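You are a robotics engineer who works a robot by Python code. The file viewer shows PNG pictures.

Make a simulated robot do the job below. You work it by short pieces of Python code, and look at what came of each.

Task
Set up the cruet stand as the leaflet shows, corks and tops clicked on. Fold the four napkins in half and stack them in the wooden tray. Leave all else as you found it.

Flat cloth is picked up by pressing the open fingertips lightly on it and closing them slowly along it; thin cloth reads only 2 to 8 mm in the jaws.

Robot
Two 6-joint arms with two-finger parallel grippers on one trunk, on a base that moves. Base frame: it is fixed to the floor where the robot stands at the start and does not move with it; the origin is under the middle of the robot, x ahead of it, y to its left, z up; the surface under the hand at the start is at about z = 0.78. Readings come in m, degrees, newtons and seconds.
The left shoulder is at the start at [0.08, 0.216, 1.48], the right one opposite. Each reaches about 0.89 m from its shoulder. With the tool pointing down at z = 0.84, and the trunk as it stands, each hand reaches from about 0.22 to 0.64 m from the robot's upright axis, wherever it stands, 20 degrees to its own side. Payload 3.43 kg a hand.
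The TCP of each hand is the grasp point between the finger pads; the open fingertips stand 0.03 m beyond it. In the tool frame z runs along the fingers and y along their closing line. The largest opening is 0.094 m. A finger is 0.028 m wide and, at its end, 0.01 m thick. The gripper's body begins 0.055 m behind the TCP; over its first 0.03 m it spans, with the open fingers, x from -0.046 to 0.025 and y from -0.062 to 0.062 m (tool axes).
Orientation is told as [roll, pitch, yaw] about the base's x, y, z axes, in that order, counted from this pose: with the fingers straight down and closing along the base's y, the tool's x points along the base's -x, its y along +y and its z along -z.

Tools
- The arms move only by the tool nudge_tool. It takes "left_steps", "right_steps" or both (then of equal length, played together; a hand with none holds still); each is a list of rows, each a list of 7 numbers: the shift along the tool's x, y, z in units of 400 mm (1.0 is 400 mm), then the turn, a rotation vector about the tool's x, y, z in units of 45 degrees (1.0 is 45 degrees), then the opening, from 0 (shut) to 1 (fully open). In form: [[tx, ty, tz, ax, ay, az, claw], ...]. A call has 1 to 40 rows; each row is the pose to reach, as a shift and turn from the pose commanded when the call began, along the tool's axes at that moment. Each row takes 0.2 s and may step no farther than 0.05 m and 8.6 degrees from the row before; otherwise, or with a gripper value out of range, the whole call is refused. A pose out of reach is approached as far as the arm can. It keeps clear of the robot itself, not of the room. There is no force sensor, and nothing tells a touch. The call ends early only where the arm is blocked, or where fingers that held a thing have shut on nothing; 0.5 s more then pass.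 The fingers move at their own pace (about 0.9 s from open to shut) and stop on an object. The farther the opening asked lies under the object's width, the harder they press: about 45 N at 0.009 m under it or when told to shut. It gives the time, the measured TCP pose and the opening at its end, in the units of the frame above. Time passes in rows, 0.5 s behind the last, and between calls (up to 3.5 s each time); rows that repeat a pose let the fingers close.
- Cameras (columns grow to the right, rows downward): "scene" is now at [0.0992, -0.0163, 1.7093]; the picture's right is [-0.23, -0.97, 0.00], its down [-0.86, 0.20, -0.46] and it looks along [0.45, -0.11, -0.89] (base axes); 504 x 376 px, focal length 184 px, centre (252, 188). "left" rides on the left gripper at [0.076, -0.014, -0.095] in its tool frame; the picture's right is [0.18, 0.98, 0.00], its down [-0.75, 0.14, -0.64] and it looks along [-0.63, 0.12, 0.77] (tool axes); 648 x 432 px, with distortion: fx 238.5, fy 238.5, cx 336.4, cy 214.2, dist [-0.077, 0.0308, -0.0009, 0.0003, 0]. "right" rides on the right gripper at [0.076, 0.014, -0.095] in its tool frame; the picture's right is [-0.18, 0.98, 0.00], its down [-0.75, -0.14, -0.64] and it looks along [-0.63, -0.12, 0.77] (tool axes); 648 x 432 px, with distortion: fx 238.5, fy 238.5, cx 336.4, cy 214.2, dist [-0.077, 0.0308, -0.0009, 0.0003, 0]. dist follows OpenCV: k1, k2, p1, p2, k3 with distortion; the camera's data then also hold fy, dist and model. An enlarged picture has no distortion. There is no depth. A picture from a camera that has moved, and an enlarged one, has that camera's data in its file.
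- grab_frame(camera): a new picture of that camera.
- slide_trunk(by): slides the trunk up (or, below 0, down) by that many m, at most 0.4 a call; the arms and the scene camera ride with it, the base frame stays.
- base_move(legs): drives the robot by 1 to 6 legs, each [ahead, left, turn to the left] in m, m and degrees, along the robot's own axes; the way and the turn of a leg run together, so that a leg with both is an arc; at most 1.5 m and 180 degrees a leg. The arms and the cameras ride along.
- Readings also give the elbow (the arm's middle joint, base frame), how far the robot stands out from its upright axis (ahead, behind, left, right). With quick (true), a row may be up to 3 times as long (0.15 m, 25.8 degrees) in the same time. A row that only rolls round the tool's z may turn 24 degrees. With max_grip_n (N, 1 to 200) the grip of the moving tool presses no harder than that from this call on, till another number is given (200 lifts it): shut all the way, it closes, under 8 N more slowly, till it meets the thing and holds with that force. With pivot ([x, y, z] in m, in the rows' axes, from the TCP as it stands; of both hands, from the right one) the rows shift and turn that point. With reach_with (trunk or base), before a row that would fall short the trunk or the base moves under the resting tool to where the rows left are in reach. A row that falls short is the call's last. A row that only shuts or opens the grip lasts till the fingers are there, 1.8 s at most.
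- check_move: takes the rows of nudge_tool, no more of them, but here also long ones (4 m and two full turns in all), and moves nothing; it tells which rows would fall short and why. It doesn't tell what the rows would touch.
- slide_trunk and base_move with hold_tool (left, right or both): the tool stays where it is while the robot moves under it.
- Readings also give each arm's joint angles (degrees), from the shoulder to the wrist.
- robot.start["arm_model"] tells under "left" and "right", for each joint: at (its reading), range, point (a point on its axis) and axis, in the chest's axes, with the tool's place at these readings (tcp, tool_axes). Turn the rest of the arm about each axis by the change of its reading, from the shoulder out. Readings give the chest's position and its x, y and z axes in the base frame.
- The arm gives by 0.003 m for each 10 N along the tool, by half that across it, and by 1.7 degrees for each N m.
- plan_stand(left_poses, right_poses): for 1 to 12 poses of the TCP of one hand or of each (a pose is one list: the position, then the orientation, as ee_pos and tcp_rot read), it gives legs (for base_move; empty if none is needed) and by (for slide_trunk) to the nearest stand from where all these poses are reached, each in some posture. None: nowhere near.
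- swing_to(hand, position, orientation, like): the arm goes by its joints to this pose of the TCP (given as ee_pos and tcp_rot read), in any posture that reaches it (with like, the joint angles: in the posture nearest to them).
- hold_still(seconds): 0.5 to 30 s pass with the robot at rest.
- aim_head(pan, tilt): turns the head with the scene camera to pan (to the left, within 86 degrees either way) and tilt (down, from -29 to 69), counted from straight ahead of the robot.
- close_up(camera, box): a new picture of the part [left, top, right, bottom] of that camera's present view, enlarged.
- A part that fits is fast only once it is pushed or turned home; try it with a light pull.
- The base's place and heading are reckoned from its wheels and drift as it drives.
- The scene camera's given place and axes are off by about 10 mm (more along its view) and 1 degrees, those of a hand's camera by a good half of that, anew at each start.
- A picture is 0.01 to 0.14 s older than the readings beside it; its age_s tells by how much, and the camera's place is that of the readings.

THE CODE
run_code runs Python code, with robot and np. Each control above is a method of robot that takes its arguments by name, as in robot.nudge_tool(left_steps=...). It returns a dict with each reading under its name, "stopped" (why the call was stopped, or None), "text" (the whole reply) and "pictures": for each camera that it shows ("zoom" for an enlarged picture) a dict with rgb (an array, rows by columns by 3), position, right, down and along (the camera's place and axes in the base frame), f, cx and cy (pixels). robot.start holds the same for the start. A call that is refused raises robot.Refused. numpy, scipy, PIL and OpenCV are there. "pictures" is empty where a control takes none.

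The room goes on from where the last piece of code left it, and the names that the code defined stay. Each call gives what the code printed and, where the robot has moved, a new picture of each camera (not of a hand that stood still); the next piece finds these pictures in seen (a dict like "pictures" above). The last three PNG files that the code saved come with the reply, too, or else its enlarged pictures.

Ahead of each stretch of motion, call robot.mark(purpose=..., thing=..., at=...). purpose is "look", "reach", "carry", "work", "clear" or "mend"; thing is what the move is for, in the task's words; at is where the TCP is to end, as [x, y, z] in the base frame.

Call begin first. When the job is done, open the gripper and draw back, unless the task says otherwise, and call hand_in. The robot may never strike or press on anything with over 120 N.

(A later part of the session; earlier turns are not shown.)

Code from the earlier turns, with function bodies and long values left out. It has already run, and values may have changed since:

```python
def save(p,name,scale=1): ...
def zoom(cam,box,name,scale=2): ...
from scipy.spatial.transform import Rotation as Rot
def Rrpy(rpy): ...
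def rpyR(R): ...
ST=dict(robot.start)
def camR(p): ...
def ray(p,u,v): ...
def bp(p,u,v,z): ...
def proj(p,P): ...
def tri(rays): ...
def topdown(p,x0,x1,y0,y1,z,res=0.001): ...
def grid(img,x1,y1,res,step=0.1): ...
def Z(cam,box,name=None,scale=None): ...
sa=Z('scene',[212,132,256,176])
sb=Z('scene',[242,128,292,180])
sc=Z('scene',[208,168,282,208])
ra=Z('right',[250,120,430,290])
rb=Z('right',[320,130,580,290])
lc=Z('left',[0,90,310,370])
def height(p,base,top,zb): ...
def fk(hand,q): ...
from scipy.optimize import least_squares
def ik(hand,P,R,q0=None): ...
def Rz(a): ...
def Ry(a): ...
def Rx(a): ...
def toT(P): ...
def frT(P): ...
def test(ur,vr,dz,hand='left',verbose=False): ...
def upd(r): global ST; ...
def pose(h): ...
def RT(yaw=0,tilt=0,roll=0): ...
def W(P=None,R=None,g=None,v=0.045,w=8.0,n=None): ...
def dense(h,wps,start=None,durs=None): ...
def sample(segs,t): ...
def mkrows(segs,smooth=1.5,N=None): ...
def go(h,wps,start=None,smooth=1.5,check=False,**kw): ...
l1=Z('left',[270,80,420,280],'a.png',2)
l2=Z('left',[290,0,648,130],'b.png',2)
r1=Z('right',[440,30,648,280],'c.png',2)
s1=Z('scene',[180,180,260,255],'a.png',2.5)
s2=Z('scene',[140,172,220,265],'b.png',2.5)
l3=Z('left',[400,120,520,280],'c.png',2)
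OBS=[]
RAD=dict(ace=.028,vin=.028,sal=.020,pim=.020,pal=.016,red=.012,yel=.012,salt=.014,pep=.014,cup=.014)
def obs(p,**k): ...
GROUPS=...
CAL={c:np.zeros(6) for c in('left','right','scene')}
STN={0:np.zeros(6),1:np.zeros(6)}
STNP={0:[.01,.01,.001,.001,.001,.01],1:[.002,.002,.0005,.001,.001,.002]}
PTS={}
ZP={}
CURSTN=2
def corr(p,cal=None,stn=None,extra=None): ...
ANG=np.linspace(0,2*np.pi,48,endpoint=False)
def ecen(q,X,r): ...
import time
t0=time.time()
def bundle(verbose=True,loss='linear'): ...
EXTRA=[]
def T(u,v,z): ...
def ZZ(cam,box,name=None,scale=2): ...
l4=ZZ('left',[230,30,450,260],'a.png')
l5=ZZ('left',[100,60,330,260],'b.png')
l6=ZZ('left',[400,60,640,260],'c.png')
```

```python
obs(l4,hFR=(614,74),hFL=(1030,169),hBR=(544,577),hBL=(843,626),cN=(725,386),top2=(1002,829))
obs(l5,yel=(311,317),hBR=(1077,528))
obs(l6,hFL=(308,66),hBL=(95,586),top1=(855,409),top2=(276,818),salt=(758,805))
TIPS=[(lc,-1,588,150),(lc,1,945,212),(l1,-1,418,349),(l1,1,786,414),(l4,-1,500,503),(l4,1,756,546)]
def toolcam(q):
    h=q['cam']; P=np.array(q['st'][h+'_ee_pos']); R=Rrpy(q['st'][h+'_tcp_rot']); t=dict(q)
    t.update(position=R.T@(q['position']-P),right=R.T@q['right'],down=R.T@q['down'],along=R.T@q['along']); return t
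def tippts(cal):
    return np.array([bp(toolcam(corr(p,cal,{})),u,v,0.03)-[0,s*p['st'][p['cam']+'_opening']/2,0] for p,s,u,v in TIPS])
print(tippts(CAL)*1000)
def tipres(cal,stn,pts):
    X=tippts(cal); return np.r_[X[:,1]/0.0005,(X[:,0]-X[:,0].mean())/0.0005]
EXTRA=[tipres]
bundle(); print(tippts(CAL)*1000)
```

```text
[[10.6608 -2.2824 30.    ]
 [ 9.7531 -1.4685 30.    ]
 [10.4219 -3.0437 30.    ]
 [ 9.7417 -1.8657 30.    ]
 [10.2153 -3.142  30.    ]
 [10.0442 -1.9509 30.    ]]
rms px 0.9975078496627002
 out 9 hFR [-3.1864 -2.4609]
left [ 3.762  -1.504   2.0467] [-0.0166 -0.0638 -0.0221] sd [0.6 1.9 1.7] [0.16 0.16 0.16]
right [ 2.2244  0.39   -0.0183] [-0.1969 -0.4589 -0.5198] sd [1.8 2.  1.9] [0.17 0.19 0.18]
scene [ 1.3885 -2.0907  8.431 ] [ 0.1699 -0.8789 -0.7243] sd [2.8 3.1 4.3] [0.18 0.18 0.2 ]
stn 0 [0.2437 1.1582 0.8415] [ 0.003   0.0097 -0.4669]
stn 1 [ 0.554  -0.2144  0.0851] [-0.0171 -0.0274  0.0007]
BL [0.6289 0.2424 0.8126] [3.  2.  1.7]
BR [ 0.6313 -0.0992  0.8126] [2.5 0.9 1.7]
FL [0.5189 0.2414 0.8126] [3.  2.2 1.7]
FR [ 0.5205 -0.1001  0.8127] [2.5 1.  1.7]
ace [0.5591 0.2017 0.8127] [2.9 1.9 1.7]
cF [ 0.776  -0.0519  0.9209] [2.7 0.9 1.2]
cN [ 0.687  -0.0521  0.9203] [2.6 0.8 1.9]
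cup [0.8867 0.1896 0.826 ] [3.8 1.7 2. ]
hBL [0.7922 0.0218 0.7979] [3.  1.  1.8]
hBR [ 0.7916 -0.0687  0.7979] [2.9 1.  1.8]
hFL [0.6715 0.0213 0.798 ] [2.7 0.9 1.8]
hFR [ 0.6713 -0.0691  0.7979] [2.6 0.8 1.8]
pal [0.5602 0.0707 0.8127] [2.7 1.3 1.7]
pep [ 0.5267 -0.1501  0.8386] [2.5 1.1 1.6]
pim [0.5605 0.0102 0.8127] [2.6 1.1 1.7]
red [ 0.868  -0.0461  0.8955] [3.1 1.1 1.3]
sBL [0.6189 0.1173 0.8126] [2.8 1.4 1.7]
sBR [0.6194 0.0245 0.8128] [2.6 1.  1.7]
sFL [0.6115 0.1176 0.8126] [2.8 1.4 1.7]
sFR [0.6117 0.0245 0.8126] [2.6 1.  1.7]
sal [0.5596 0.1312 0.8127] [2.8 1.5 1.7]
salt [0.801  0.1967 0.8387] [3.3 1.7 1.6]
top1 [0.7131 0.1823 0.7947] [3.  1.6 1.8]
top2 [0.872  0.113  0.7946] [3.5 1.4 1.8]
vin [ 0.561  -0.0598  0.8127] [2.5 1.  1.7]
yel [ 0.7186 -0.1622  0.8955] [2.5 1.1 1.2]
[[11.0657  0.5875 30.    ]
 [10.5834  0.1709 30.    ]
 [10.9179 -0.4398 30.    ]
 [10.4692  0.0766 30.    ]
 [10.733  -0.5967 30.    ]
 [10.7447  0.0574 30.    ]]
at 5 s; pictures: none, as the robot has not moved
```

```python
r=go('left',[W(T(0.7315,-0.0522,0.922),RT(0),g=0.02,n=1),W(g=0.0,n=1)],smooth=0.5,max_grip_n=20)
if ST['left_opening']>0.008: r=go('left',[W(g=0.0,n=2)],smooth=0.01)
assert 0.001<ST['left_opening']<0.008
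robot.mark(purpose='carry',thing='menu card',at=T(0.6154,0.071,0.94).tolist())
r=go('left',[W(T(0.7315,-0.0522,0.982),v=0.03),W(T(0.6154,0.071,0.982),RT(90.35)),W(T(0.6154,0.071,0.966),v=0.02)])
l7=ZZ('left',[260,10,480,200],'a.png')
l8=ZZ('left',[100,0,648,330],'b.png')
s3=ZZ('scene',[160,195,240,255],'c.png',2.5)
```

```text
left rows 3 T [ 0.7317 -0.0525  0.9221] err [ 0.2375 -0.3036  0.1   ] rot [0.0, 0.1, -14.2] open 0.0097 q [-14.9, 14.7, 0.0, 80.0, 0.0, -94.7, 15.5] t 7.4
left rows 3 T [ 0.7317 -0.0525  0.9221] err [-0. -0. -0.] rot [0.0, 0.0, -14.2] open 0.0097 q [-14.9, 14.6, 0.0, 80.0, 0.0, -94.6, 15.5] t 8.1
Traceback (most recent call last):
  File "code16", line 4, in <module>
    assert 0.001<ST['left_opening']<0.008
           ^^^^^^^^^^^^^^^^^^^^^^^^^^^^^^
AssertionError
at 8 s; pictures: scene, left
```

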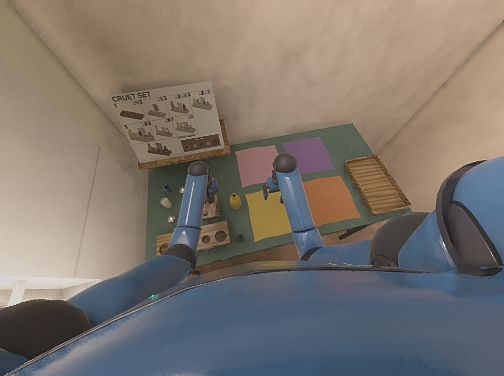

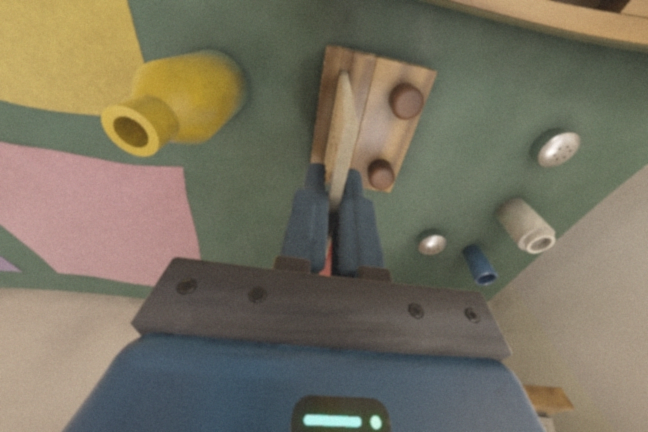

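```python
l7=ZZ('left',[270,130,400,290],'a.png')
l8=ZZ('left',[290,35,450,200],'b.png')
r2=ZZ('right',[520,30,648,240],'c.png')
```

```text
at 8 s; pictures: a.png, b.png, c.png
```

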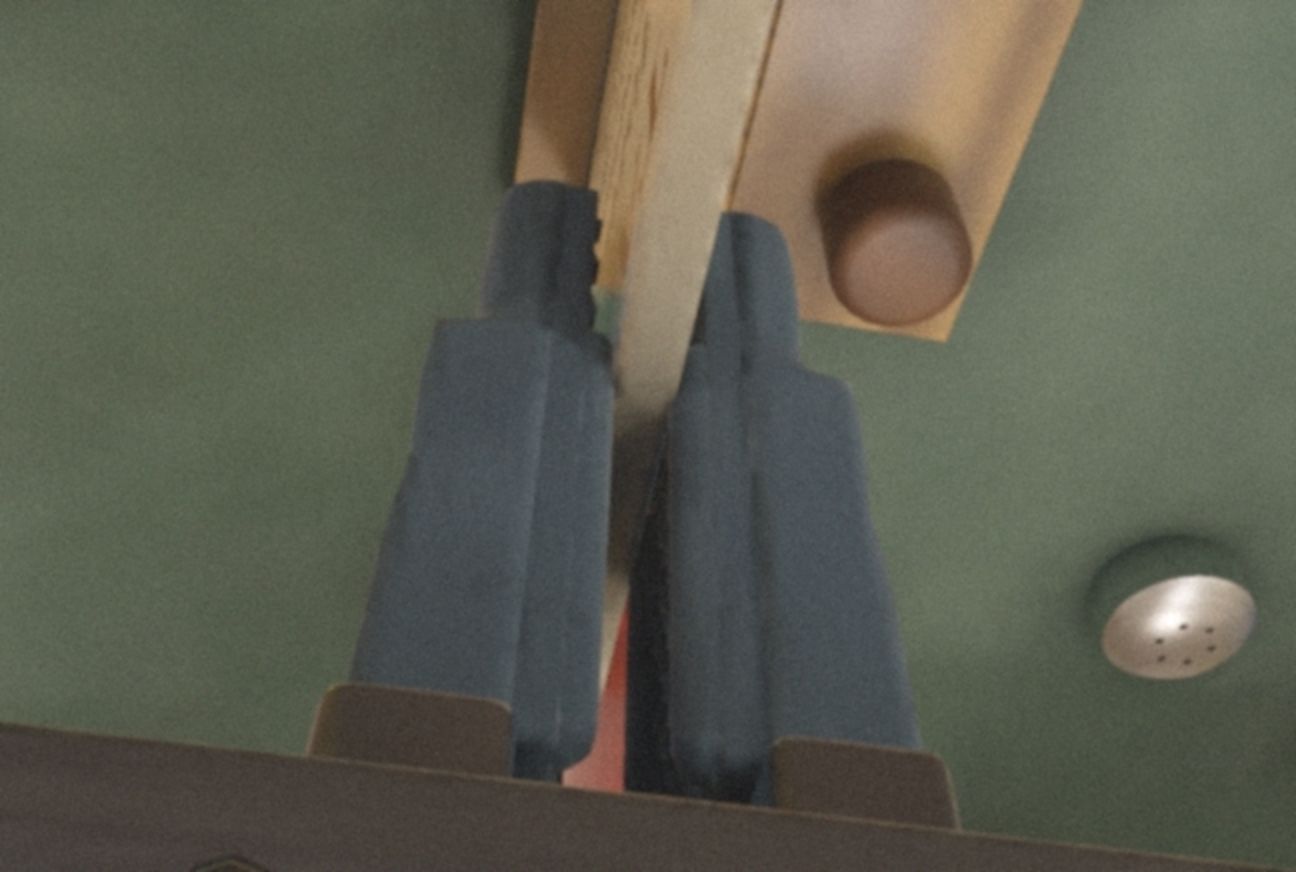

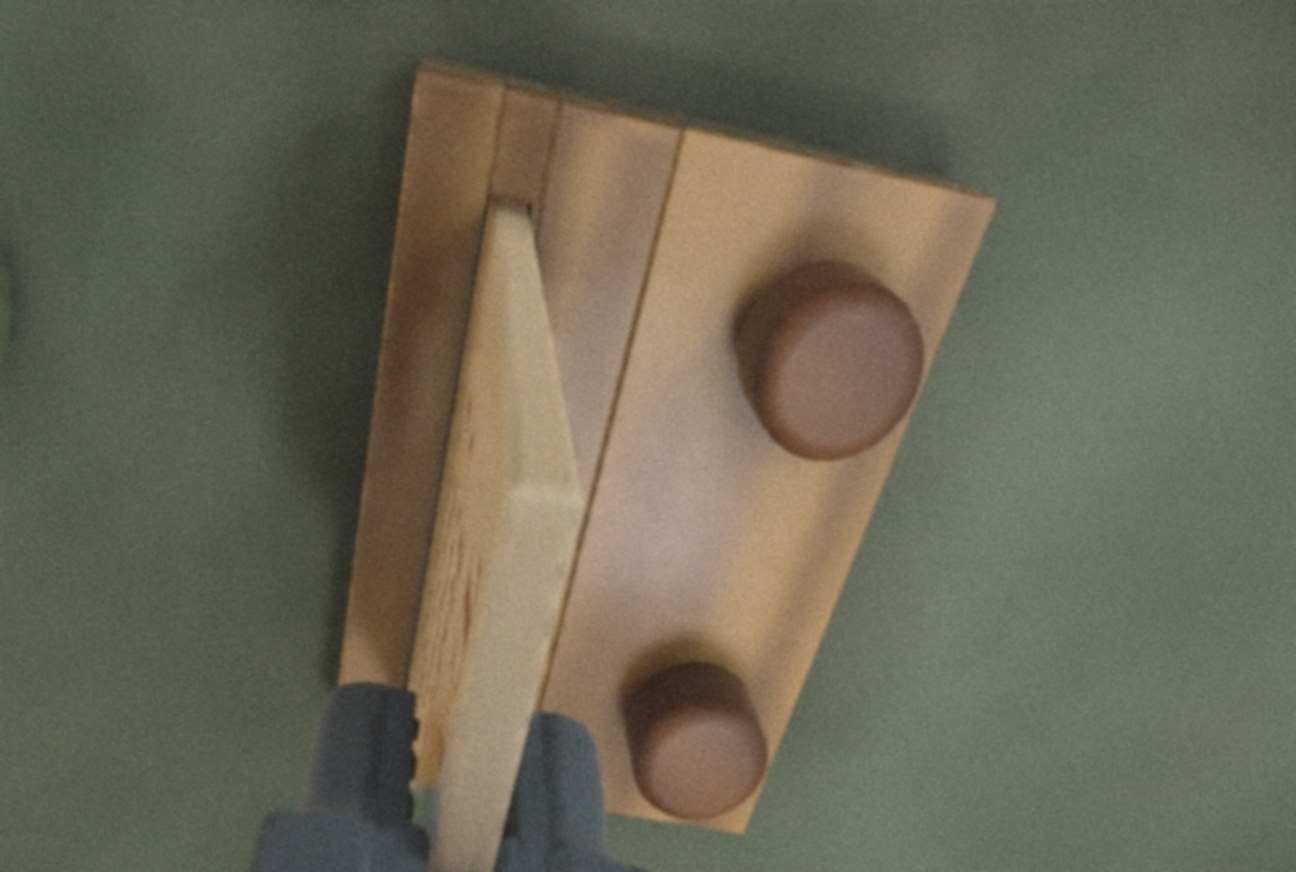

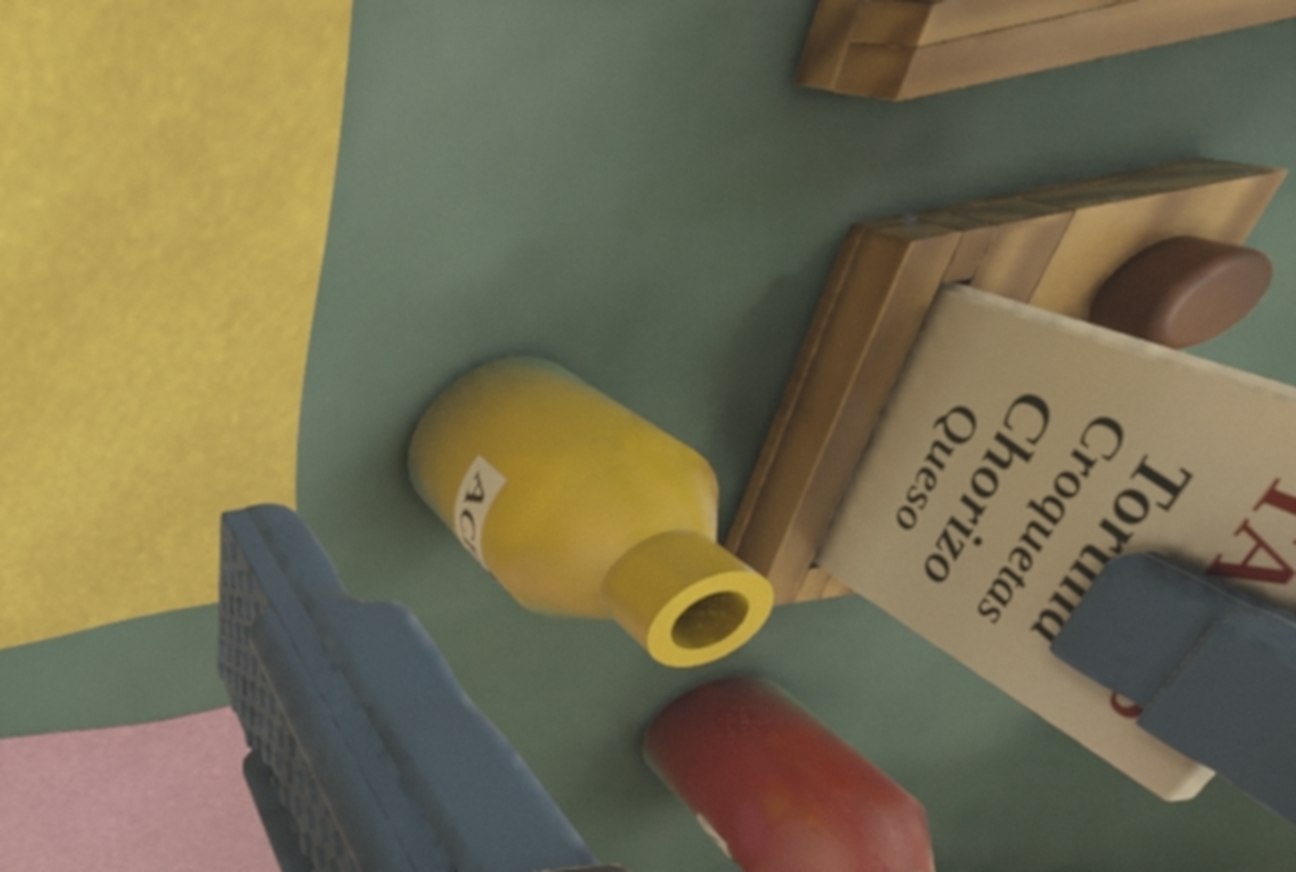

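```python
def bpx(q,u,v,ax,val):
    o,d=ray(q,u,v); return o+d*(val-o[ax])/d[ax]
t7=toolcam(corr(l7)); t8=toolcam(corr(l8)); print(t7['position'])
for uv in [(597,190),(722,213)]: print('tip',bpx(t7,*uv,2,0.03)*1000)
for uv in [(612,345),(612,400),(607,560),(597,740),(690,345),(670,410),(668,560),(670,740),(627,620),(626,780)]: print('pad',uv,bpx(t7,*uv,0,0.014)*1000,bpx(t7,*uv,0,-0.014)*1000)
for uv in [(660,100),(752,100),(625,300),(700,300),(628,575),(603,690)]: print('card',uv,bpx(t7,*uv,2,0.001)*1000)
for uv in [(512,490),(584,497)]: print('card',uv,bpx(t8,*uv,2,0.001)*1000)
for uv in [(489,197),(533,203)]: print('slot',uv,bpx(t8,*uv,2,0.124)*1000)
r3=ZZ('right',[590,130,648,230],'a.png')
print(ST['text'])
```

```text
[ 0.0763 -0.0116 -0.0928]
tip [10.7664 -5.7662 30.    ]
tip [10.5361  7.8706 30.    ]
pad (612, 345) [14.     -3.7965 -2.7365] [-14.      -0.2782  37.7343]
pad (612, 400) [ 14.      -3.588  -10.4115] [-14.       0.0241  26.6091]
pad (607, 560) [ 14.      -3.4425 -28.7539] [-14.       0.235    0.0214]
pad (597, 740) [ 14.      -3.5859 -44.2575] [-14.       0.0271 -22.4515]
pad (690, 345) [14.      3.0214 -0.9272] [-14.       9.6046  40.3568]
pad (670, 410) [ 14.       1.1736 -10.5908] [-14.       6.9261  26.3492]
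pad (668, 560) [ 14.       0.8907 -27.9362] [-14.       6.5161   1.2066]
pad (670, 740) [ 14.       0.9087 -43.6137] [-14.       6.5421 -21.5184]
pad (627, 620) [ 14.      -1.9312 -34.1568] [-14.       2.4256  -7.8103]
pad (626, 780) [ 14.      -1.7602 -46.908 ] [-14.       2.6736 -26.2934]
card (660, 100) [34.7618 -3.566   1.    ]
card (752, 100) [36.0728  3.4166  1.    ]
card (625, 300) [16.2766 -3.136   1.    ]
card (700, 300) [17.4725  3.229   1.    ]
card (628, 575) [-16.6832   2.834    1.    ]
card (603, 690) [-35.1375   3.1827   1.    ]
card (512, 490) [44.6779 -2.4757  1.    ]
card (584, 497) [45.1799  3.1103  1.    ]
slot (489, 197) [ 46.4404  -3.2085 124.    ]
slot (533, 203) [ 46.9133   3.6403 124.    ]
clock: 8.1
left_ee_pos: [0.6965, -0.2304, 0.9221]
left_tcp_rot: [0.0, 0.0, -14.2]
left_opening: 0.0097
left_joint angles: [-14.9, 14.6, 0.0, 80.0, 0.0, -94.6, 15.5]
left_elbow: [0.419, -0.072, 1.139]
right_ee_pos: [0.5313, -0.4904, 1.004]
right_tcp_rot: [0.0, 0.0, -14.7]
right_opening: 0.094
right_joint angles: [-3.9, -0.6, 0.0, 114.0, 0.0, -113.4, 3.8]
right_elbow: [0.231, -0.433, 1.1169]
left joints allow a turn about the tool's z of: [180.0, -150.0]
trunk travel left (down, up): [-0.811, 0.029]
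robot x, y, heading: [0.1764, -0.1984, -14.8]
stands out: [0.56, 0.39, 0.32, 0.35]
chest position: [0.176, -0.1976, 1.4798]
chest axes: [[0.9671, -0.2544, -0.0001], [0.2544, 0.9671, 0.0], [0.0001, 0.0, 1.0]]
head pan, tilt: [-13.3, 62.4]
at 8 s; pictures: a.png
```

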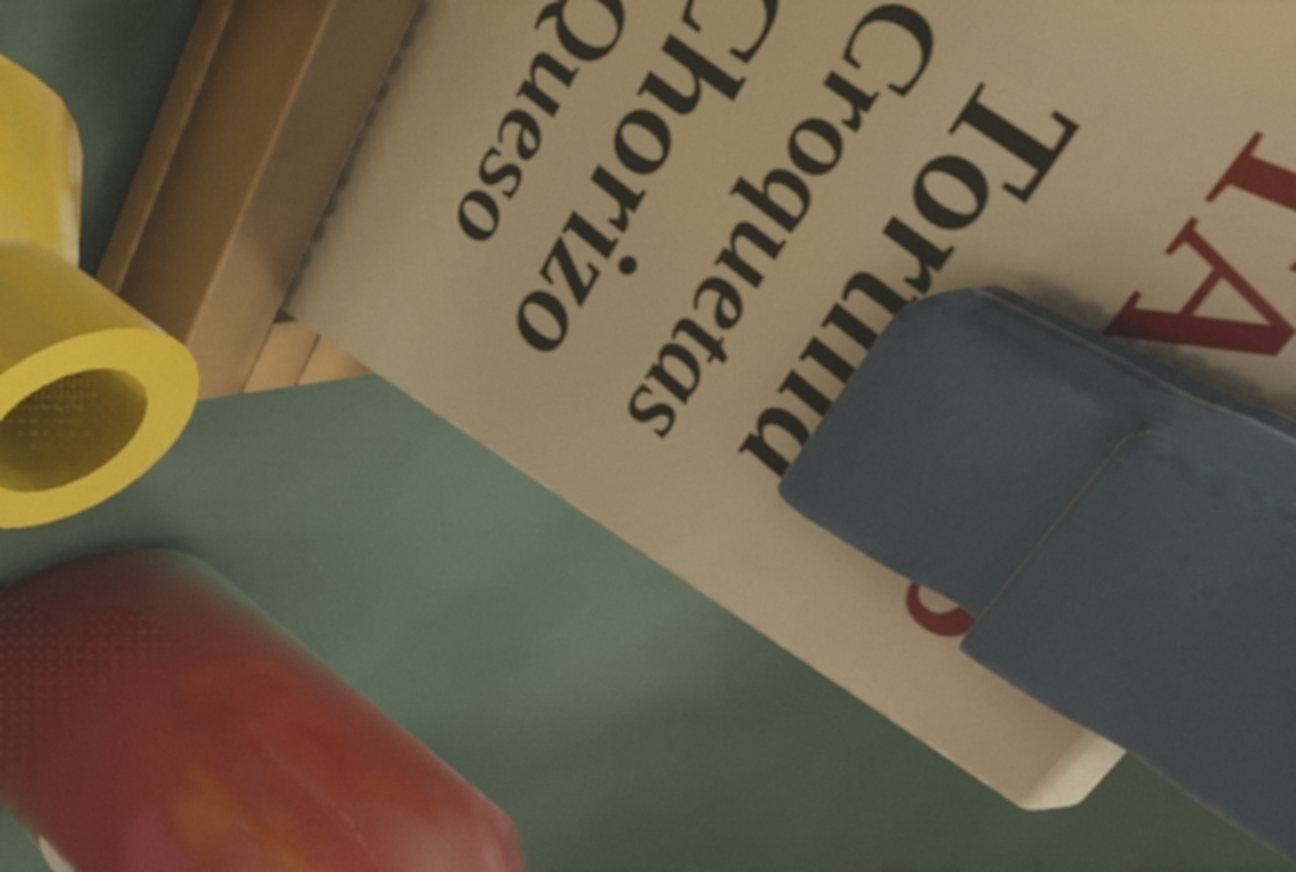

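```python
t4=toolcam(corr(l4)); t1=toolcam(corr(l1))
for uv in [(715,680),(720,750),(713,762),(720,868)]: print('l4 far edge',bpx(t4,*uv,0,-0.014)*1000-[0,20.1,0])
for uv in [(736,568),(746,650),(739,660),(757,868)]: print('l1 far edge',bpx(t1,*uv,0,-0.014)*1000-[0,24.95,0])
for uv in [(495,610),(480,720),(486,730),(460,868)]: print('l4 -y',bpx(t4,*uv,0,-0.014)*1000+[0,20.1,0],bpx(t4,*uv,0,0.014)*1000+[0,20.1,0])
for uv in [(240,840),(375,850)]: print('l4 carrier',bpx(t4,*uv,0,0.02)*1000+[0,20.1,0])
for uv in [(330,688),(508,705)]: print('l7 carrier',bpx(t7,*uv,0,0.02)*1000+[0,4.85,0])
for uv in [(778,740),(942,757)]: print('l7 carrier+',bpx(t7,*uv,0,0.02)*1000-[0,4.85,0])
for uv in [(92,738),(245,753)]: print('l1 carrier',bpx(t1,*uv,0,0.02)*1000+[0,24.95,0])
for uv in [(932,840),(1060,852)]: print('l1 carrier+',bpx(t1,*uv,0,0.02)*1000-[0,24.95,0])
rr=ZZ('right',[170,140,300,300],'a.png')
ll=ZZ('left',[300,190,360,280],'b.png')
```

```text
l4 far edge [-14.      -0.797   25.9921]
l4 far edge [-14.      -1.2799   8.0986]
l4 far edge [-14.      -2.6304   5.1078]
l4 far edge [-14.      -3.1263 -15.8622]
l1 far edge [-14.      -0.7143  25.495 ]
l1 far edge [-14.      -1.0403   7.6481]
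l1 far edge [-14.      -2.2407   5.4666]
l1 far edge [-14.      -3.4724 -27.3935]
l4 -y [-14.      -0.1553  36.8491] [14.      2.4633 -3.3389]
l4 -y [-14.       1.192    7.3396] [ 14.       3.3925 -23.6918]
l4 -y [-14.       2.3711   5.2971] [ 14.       4.2057 -25.1006]
l4 -y [-14.       2.5122 -21.0803] [ 14.       4.3031 -43.2932]
l4 carrier [ 20.     -12.2616 -47.863 ]
l4 carrier [ 20.      -2.1295 -47.2718]
l7 carrier [ 20.     -14.1567 -47.5584]
l7 carrier [ 20.      -4.531  -47.2684]
l7 carrier+ [ 20.       1.0611 -47.459 ]
l7 carrier+ [ 20.      10.7581 -47.2746]
l1 carrier [ 20.     -11.1516 -47.7534]
l1 carrier [ 20.      -1.3478 -47.4783]
l1 carrier+ [ 20.      -2.3035 -47.9076]
l1 carrier+ [ 20.       7.8245 -47.6067]
at 8 s; pictures: a.png, b.png
```

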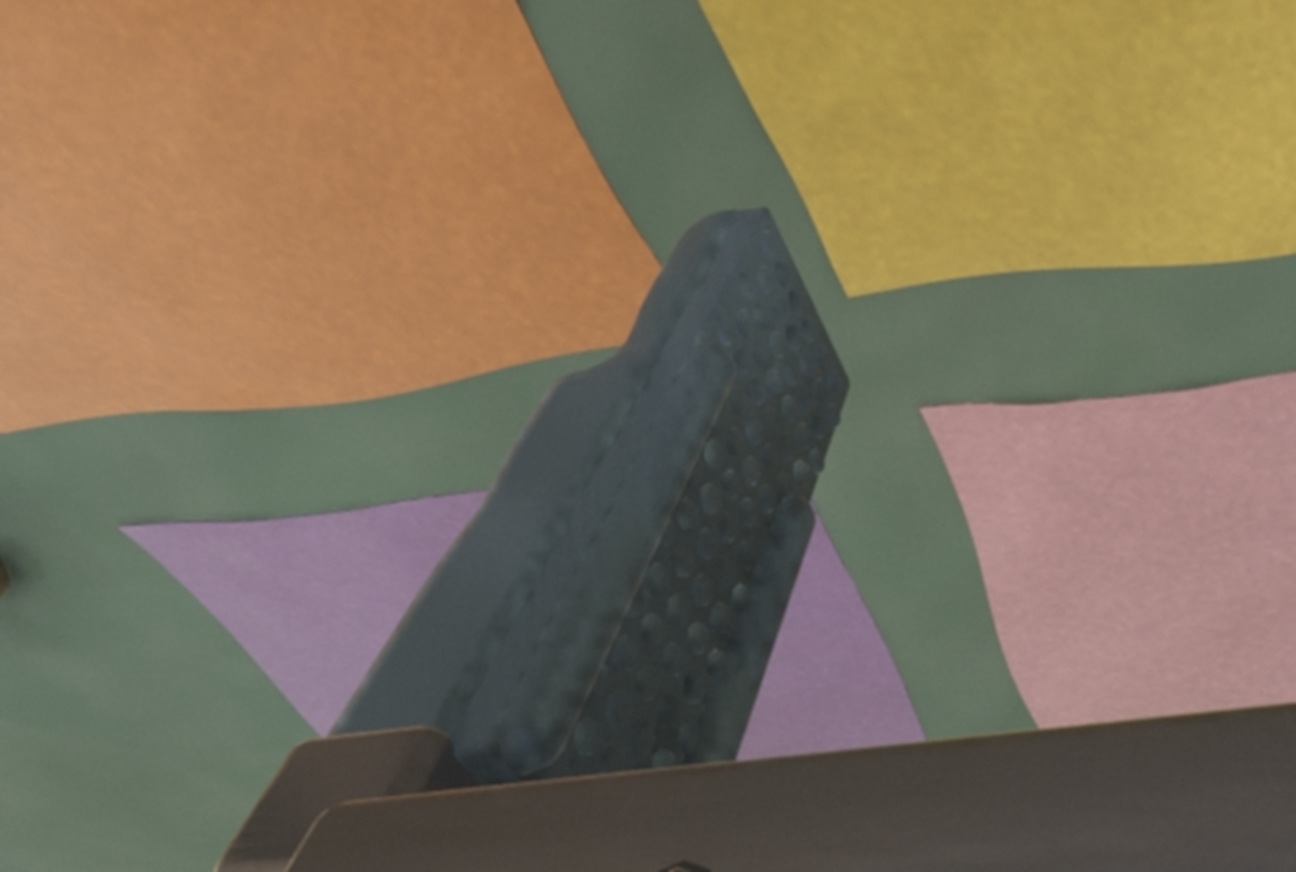

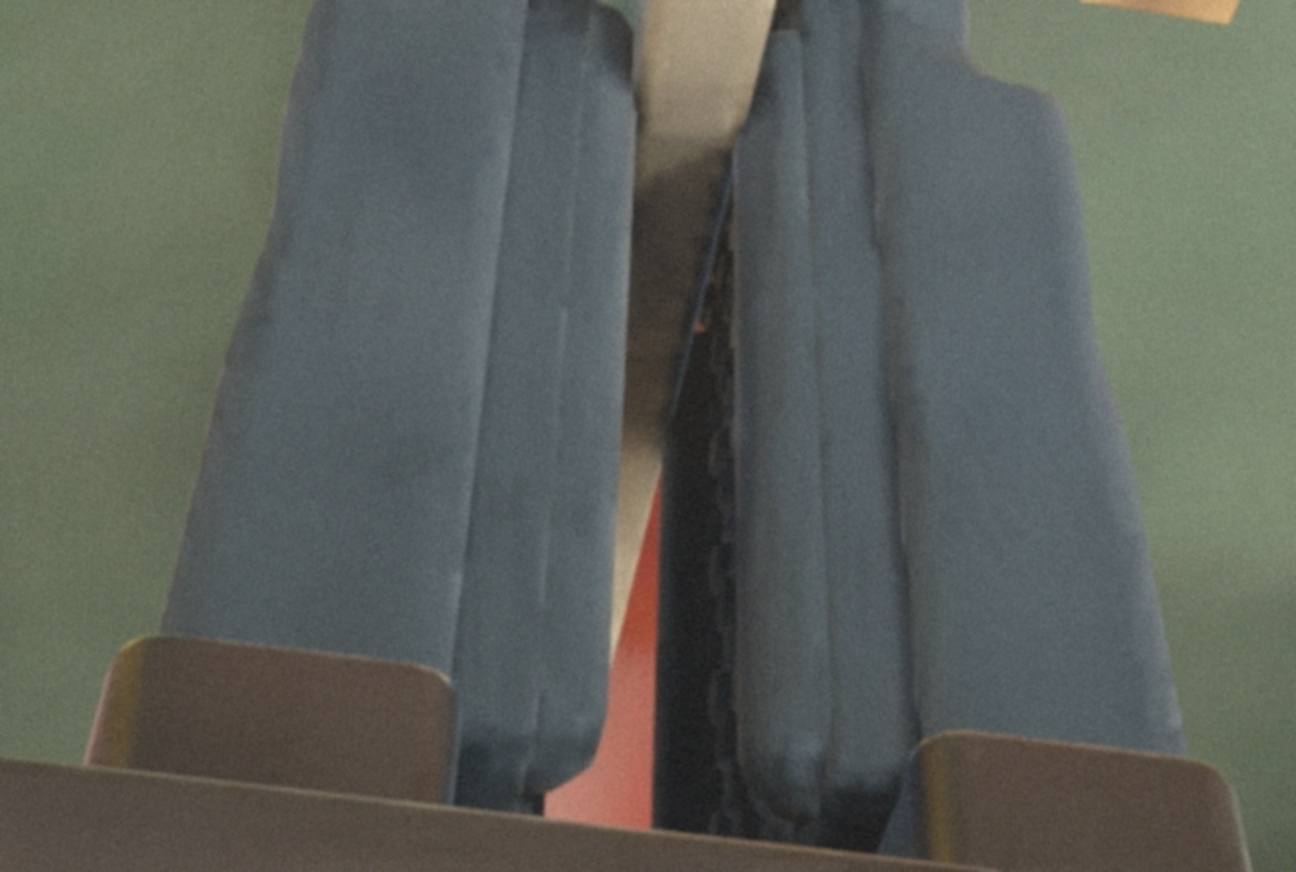

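```python
obs(l8,hFR=(416,68),hFL=(996,201),hBL=(744,834))
obs(r2,yel=(710,619),BR=(897,101),hFL=(1287,170),hFR=(913,241))
robot.mark(purpose='carry',thing='menu card',at=T(0.6154,0.071,0.94).tolist())
r=go('left',[W(T(0.7315,-0.0522,0.985),v=0.03),W(T(0.6154,0.071,0.985),RT(90.35)),W(T(0.6154,0.071,0.968),v=0.02)])
l9=ZZ('left',[260,10,480,200],'a.png')
l10=ZZ('left',[100,0,648,330],'b.png')
s3=ZZ('scene',[160,195,240,255],'c.png',2.5)
```

```text
left rows 16 T [0.6147 0.0715 0.9682] err [-0.7497  0.4618  0.2   ] rot [0.3, -0.1, 75.8] open 0.0097 q [1.3, -5.8, 0.0, 112.9, -0.2, -107.4, 89.2] t 12.3
at 12 s; pictures: scene, left, a.png, b.png, c.png
```

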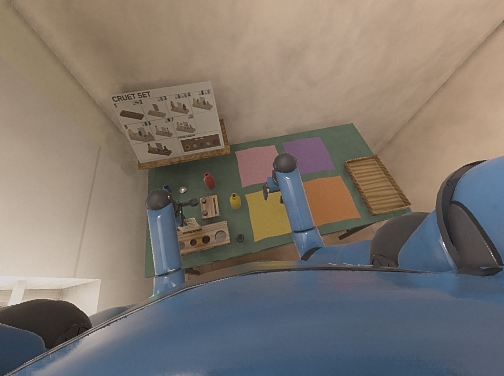

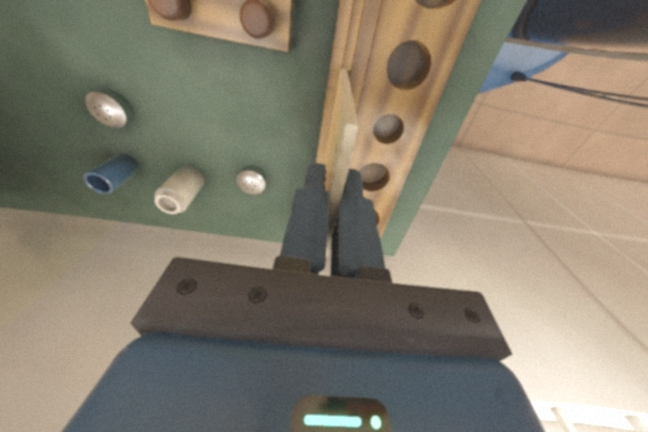

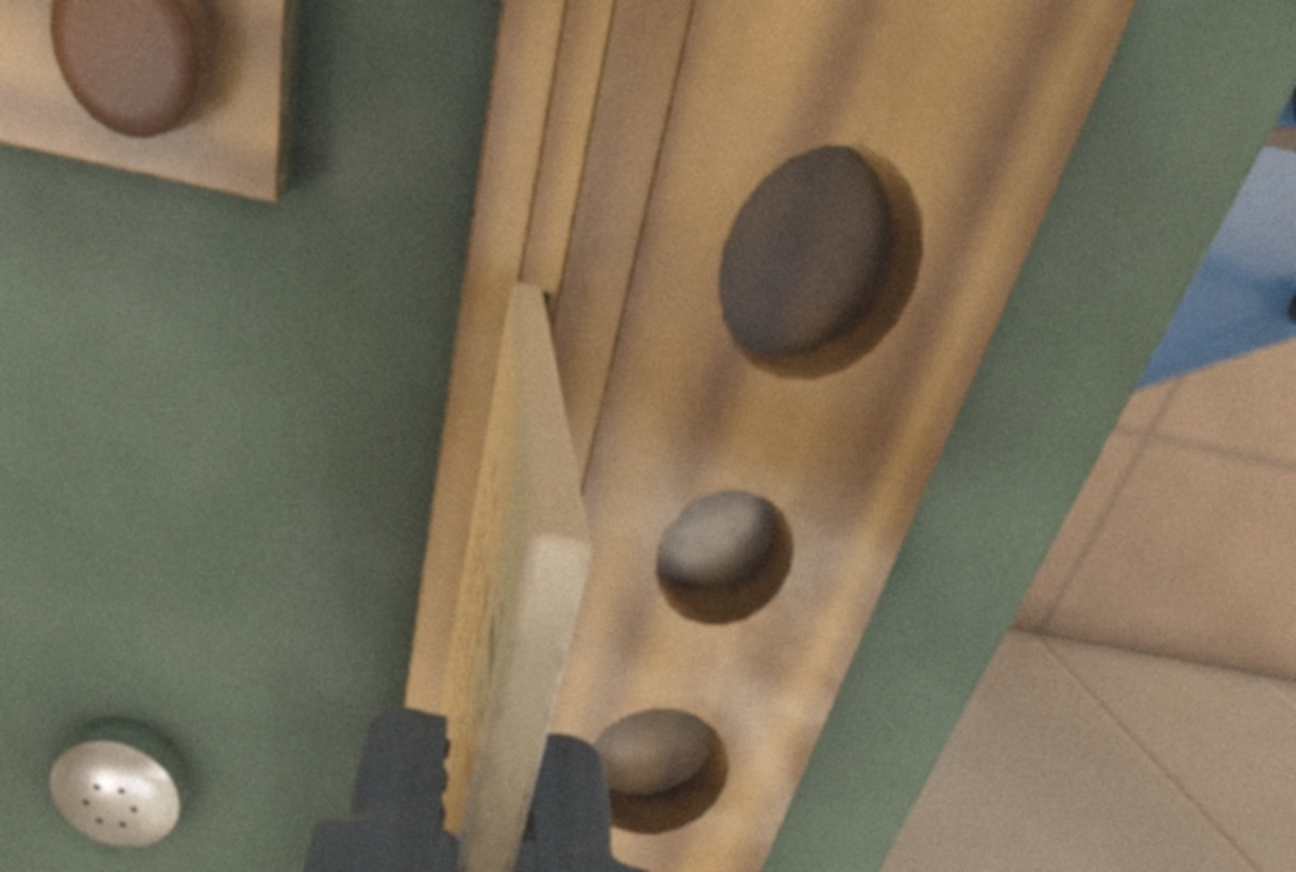

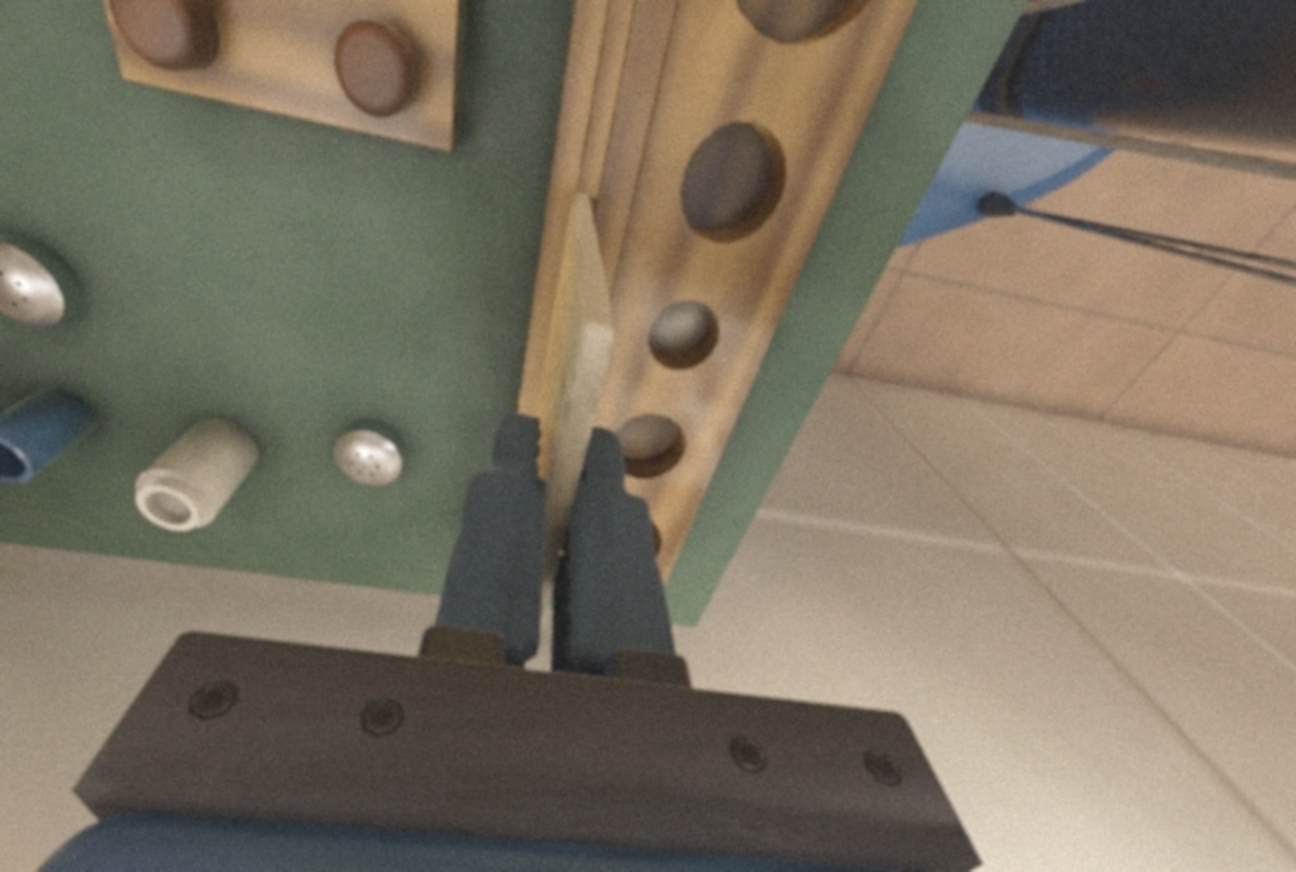

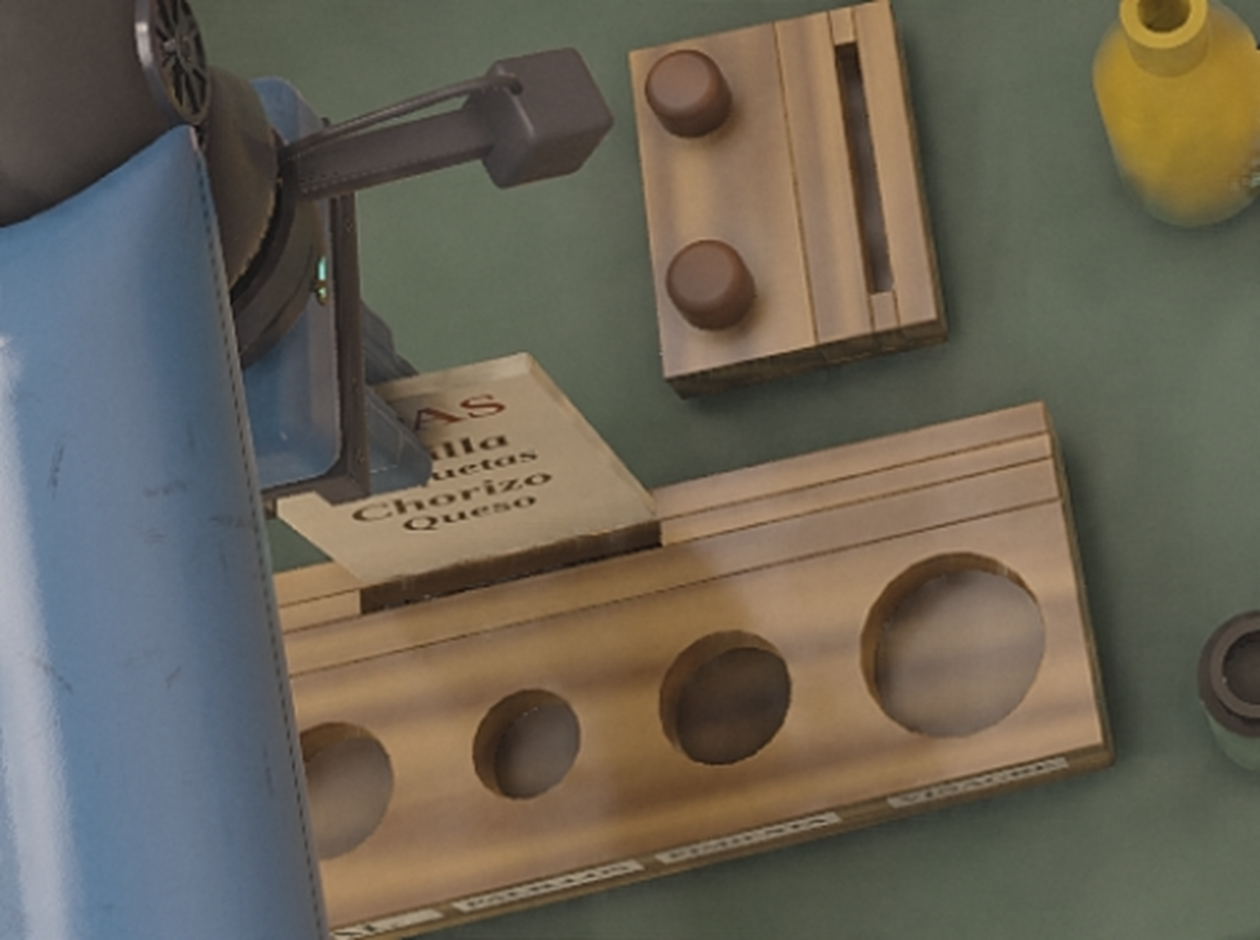

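```python
obs(l9,pim=(821,262),pal=(724,557),sal=(661,770),hFL=(276,202),top1=(110,805),sFR=(557,294))
obs(l10,hBL=(123,77),hFL=(452,151),salt=(166,505),top1=(369,466))
obs(s3,BR=(1042,402),FR=(1104,745),vin=(953,645),pim=(725,698),pal=(526,744),hFL=(665,379),hFR=(937,318),hBL=(630,50),sFL=(361,615),sFR=(663,545))
bundle()
print('card bottom front right',[toT(x) if i==0 else x for i,x in enumerate(tri([ray(corr(l9),545,289),ray(corr(s3),657,518)]))])
for z in (0.824,0.828,0.832): print(z,toT(bp(corr(s3),657,518,z)),toT(bp(corr(s3),362,584,z)),toT(bp(corr(l9),545,289,z)),toT(bp(corr(l9),519,283,z)))
l11=ZZ('left',[315,50,385,110],'a.png')
s4=ZZ('scene',[176,212,208,236],'b.png',2.5)
r4=ZZ('right',[540,0,648,90],'c.png')
```

```text
rms px 1.0620564356158826
 out 6 cN [3.2489 2.3844]
 out 9 hFR [-3.4928 -2.823 ]
left [ 4.293  -4.5864 -1.1014] [ 0.0443  0.0498 -0.3115] sd [0.3 0.7 0.7] [0.12 0.13 0.12]
right [ 1.0094 -1.249  -1.8397] [-0.1616 -0.2395 -0.7553] sd [1.5 1.2 1.2] [0.15 0.16 0.15]
scene [ 2.0095 -0.7395  8.0225] [ 0.0929 -0.8893 -1.0245] sd [2.3 2.6 3.6] [0.15 0.15 0.15]
stn 0 [-1.3242  0.3309  0.6533] [-0.0009  0.0078 -0.4589]
stn 1 [ 0.2455 -0.4087  0.1222] [-0.0097 -0.0288  0.0204]
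BL [0.6224 0.2406 0.8135] [1.  1.5 1.5]
BR [ 0.6267 -0.1     0.8135] [0.5 0.5 1.5]
FL [0.5127 0.2391 0.8135] [1.  1.6 1.5]
FR [ 0.5162 -0.1015  0.8136] [0.7 0.6 1.5]
ace [0.553  0.1996 0.8136] [0.9 1.4 1.5]
cF [ 0.7709 -0.0519  0.9215] [1.1 0.5 1.1]
cN [ 0.682  -0.0525  0.9212] [0.9 0.3 1.7]
cup [0.8795 0.1892 0.8268] [2.1 1.4 1.9]
hBL [0.7863 0.0213 0.7992] [1.1 0.6 1.5]
hBR [ 0.7862 -0.0688  0.7992] [1.1 0.6 1.5]
hFL [0.6661 0.0203 0.7991] [0.6 0.5 1.5]
hFR [ 0.6665 -0.0698  0.7993] [0.5 0.4 1.5]
pal [0.5549 0.0691 0.8136] [0.6 0.8 1.5]
pep [ 0.5228 -0.1514  0.8391] [0.9 0.8 1.5]
pim [0.5555 0.0089 0.8136] [0.5 0.6 1.5]
red [ 0.8625 -0.0456  0.8963] [1.5 0.7 1.1]
sBL [0.6131 0.1159 0.8135] [0.7 1.  1.5]
sBR [0.6141 0.0233 0.8137] [0.6 0.6 1.5]
sFL [0.6055 0.1161 0.8135] [0.7 0.9 1.5]
sFR [0.6065 0.0233 0.8135] [0.5 0.5 1.5]
sal [0.5534 0.1289 0.8136] [0.7 1.1 1.5]
salt [0.7944 0.1959 0.8392] [1.5 1.3 1.5]
top1 [0.7067 0.1811 0.7954] [1.  1.2 1.6]
top2 [0.8655 0.1128 0.7953] [1.7 1.  1.6]
vin [ 0.5564 -0.0611  0.8136] [0.6 0.5 1.5]
yel [ 0.7143 -0.1624  0.8962] [0.7 0.8 1.1]
card bottom front right [array([0.6098, 0.0205, 0.8301]), [0.0001, 0.0001]]
0.824 [0.6118 0.0219 0.824 ] [0.611  0.1122 0.824 ] [0.6094 0.0212 0.824 ] [0.6146 0.0212 0.824 ]
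0.828 [0.6105 0.021  0.828 ] [0.6097 0.111  0.828 ] [0.6097 0.0206 0.828 ] [0.6148 0.0206 0.828 ]
0.832 [0.6092 0.0202 0.832 ] [0.6084 0.1097 0.832 ] [0.61   0.0201 0.832 ] [0.615  0.0201 0.832 ]
at 12 s; pictures: a.png, b.png, c.png
```

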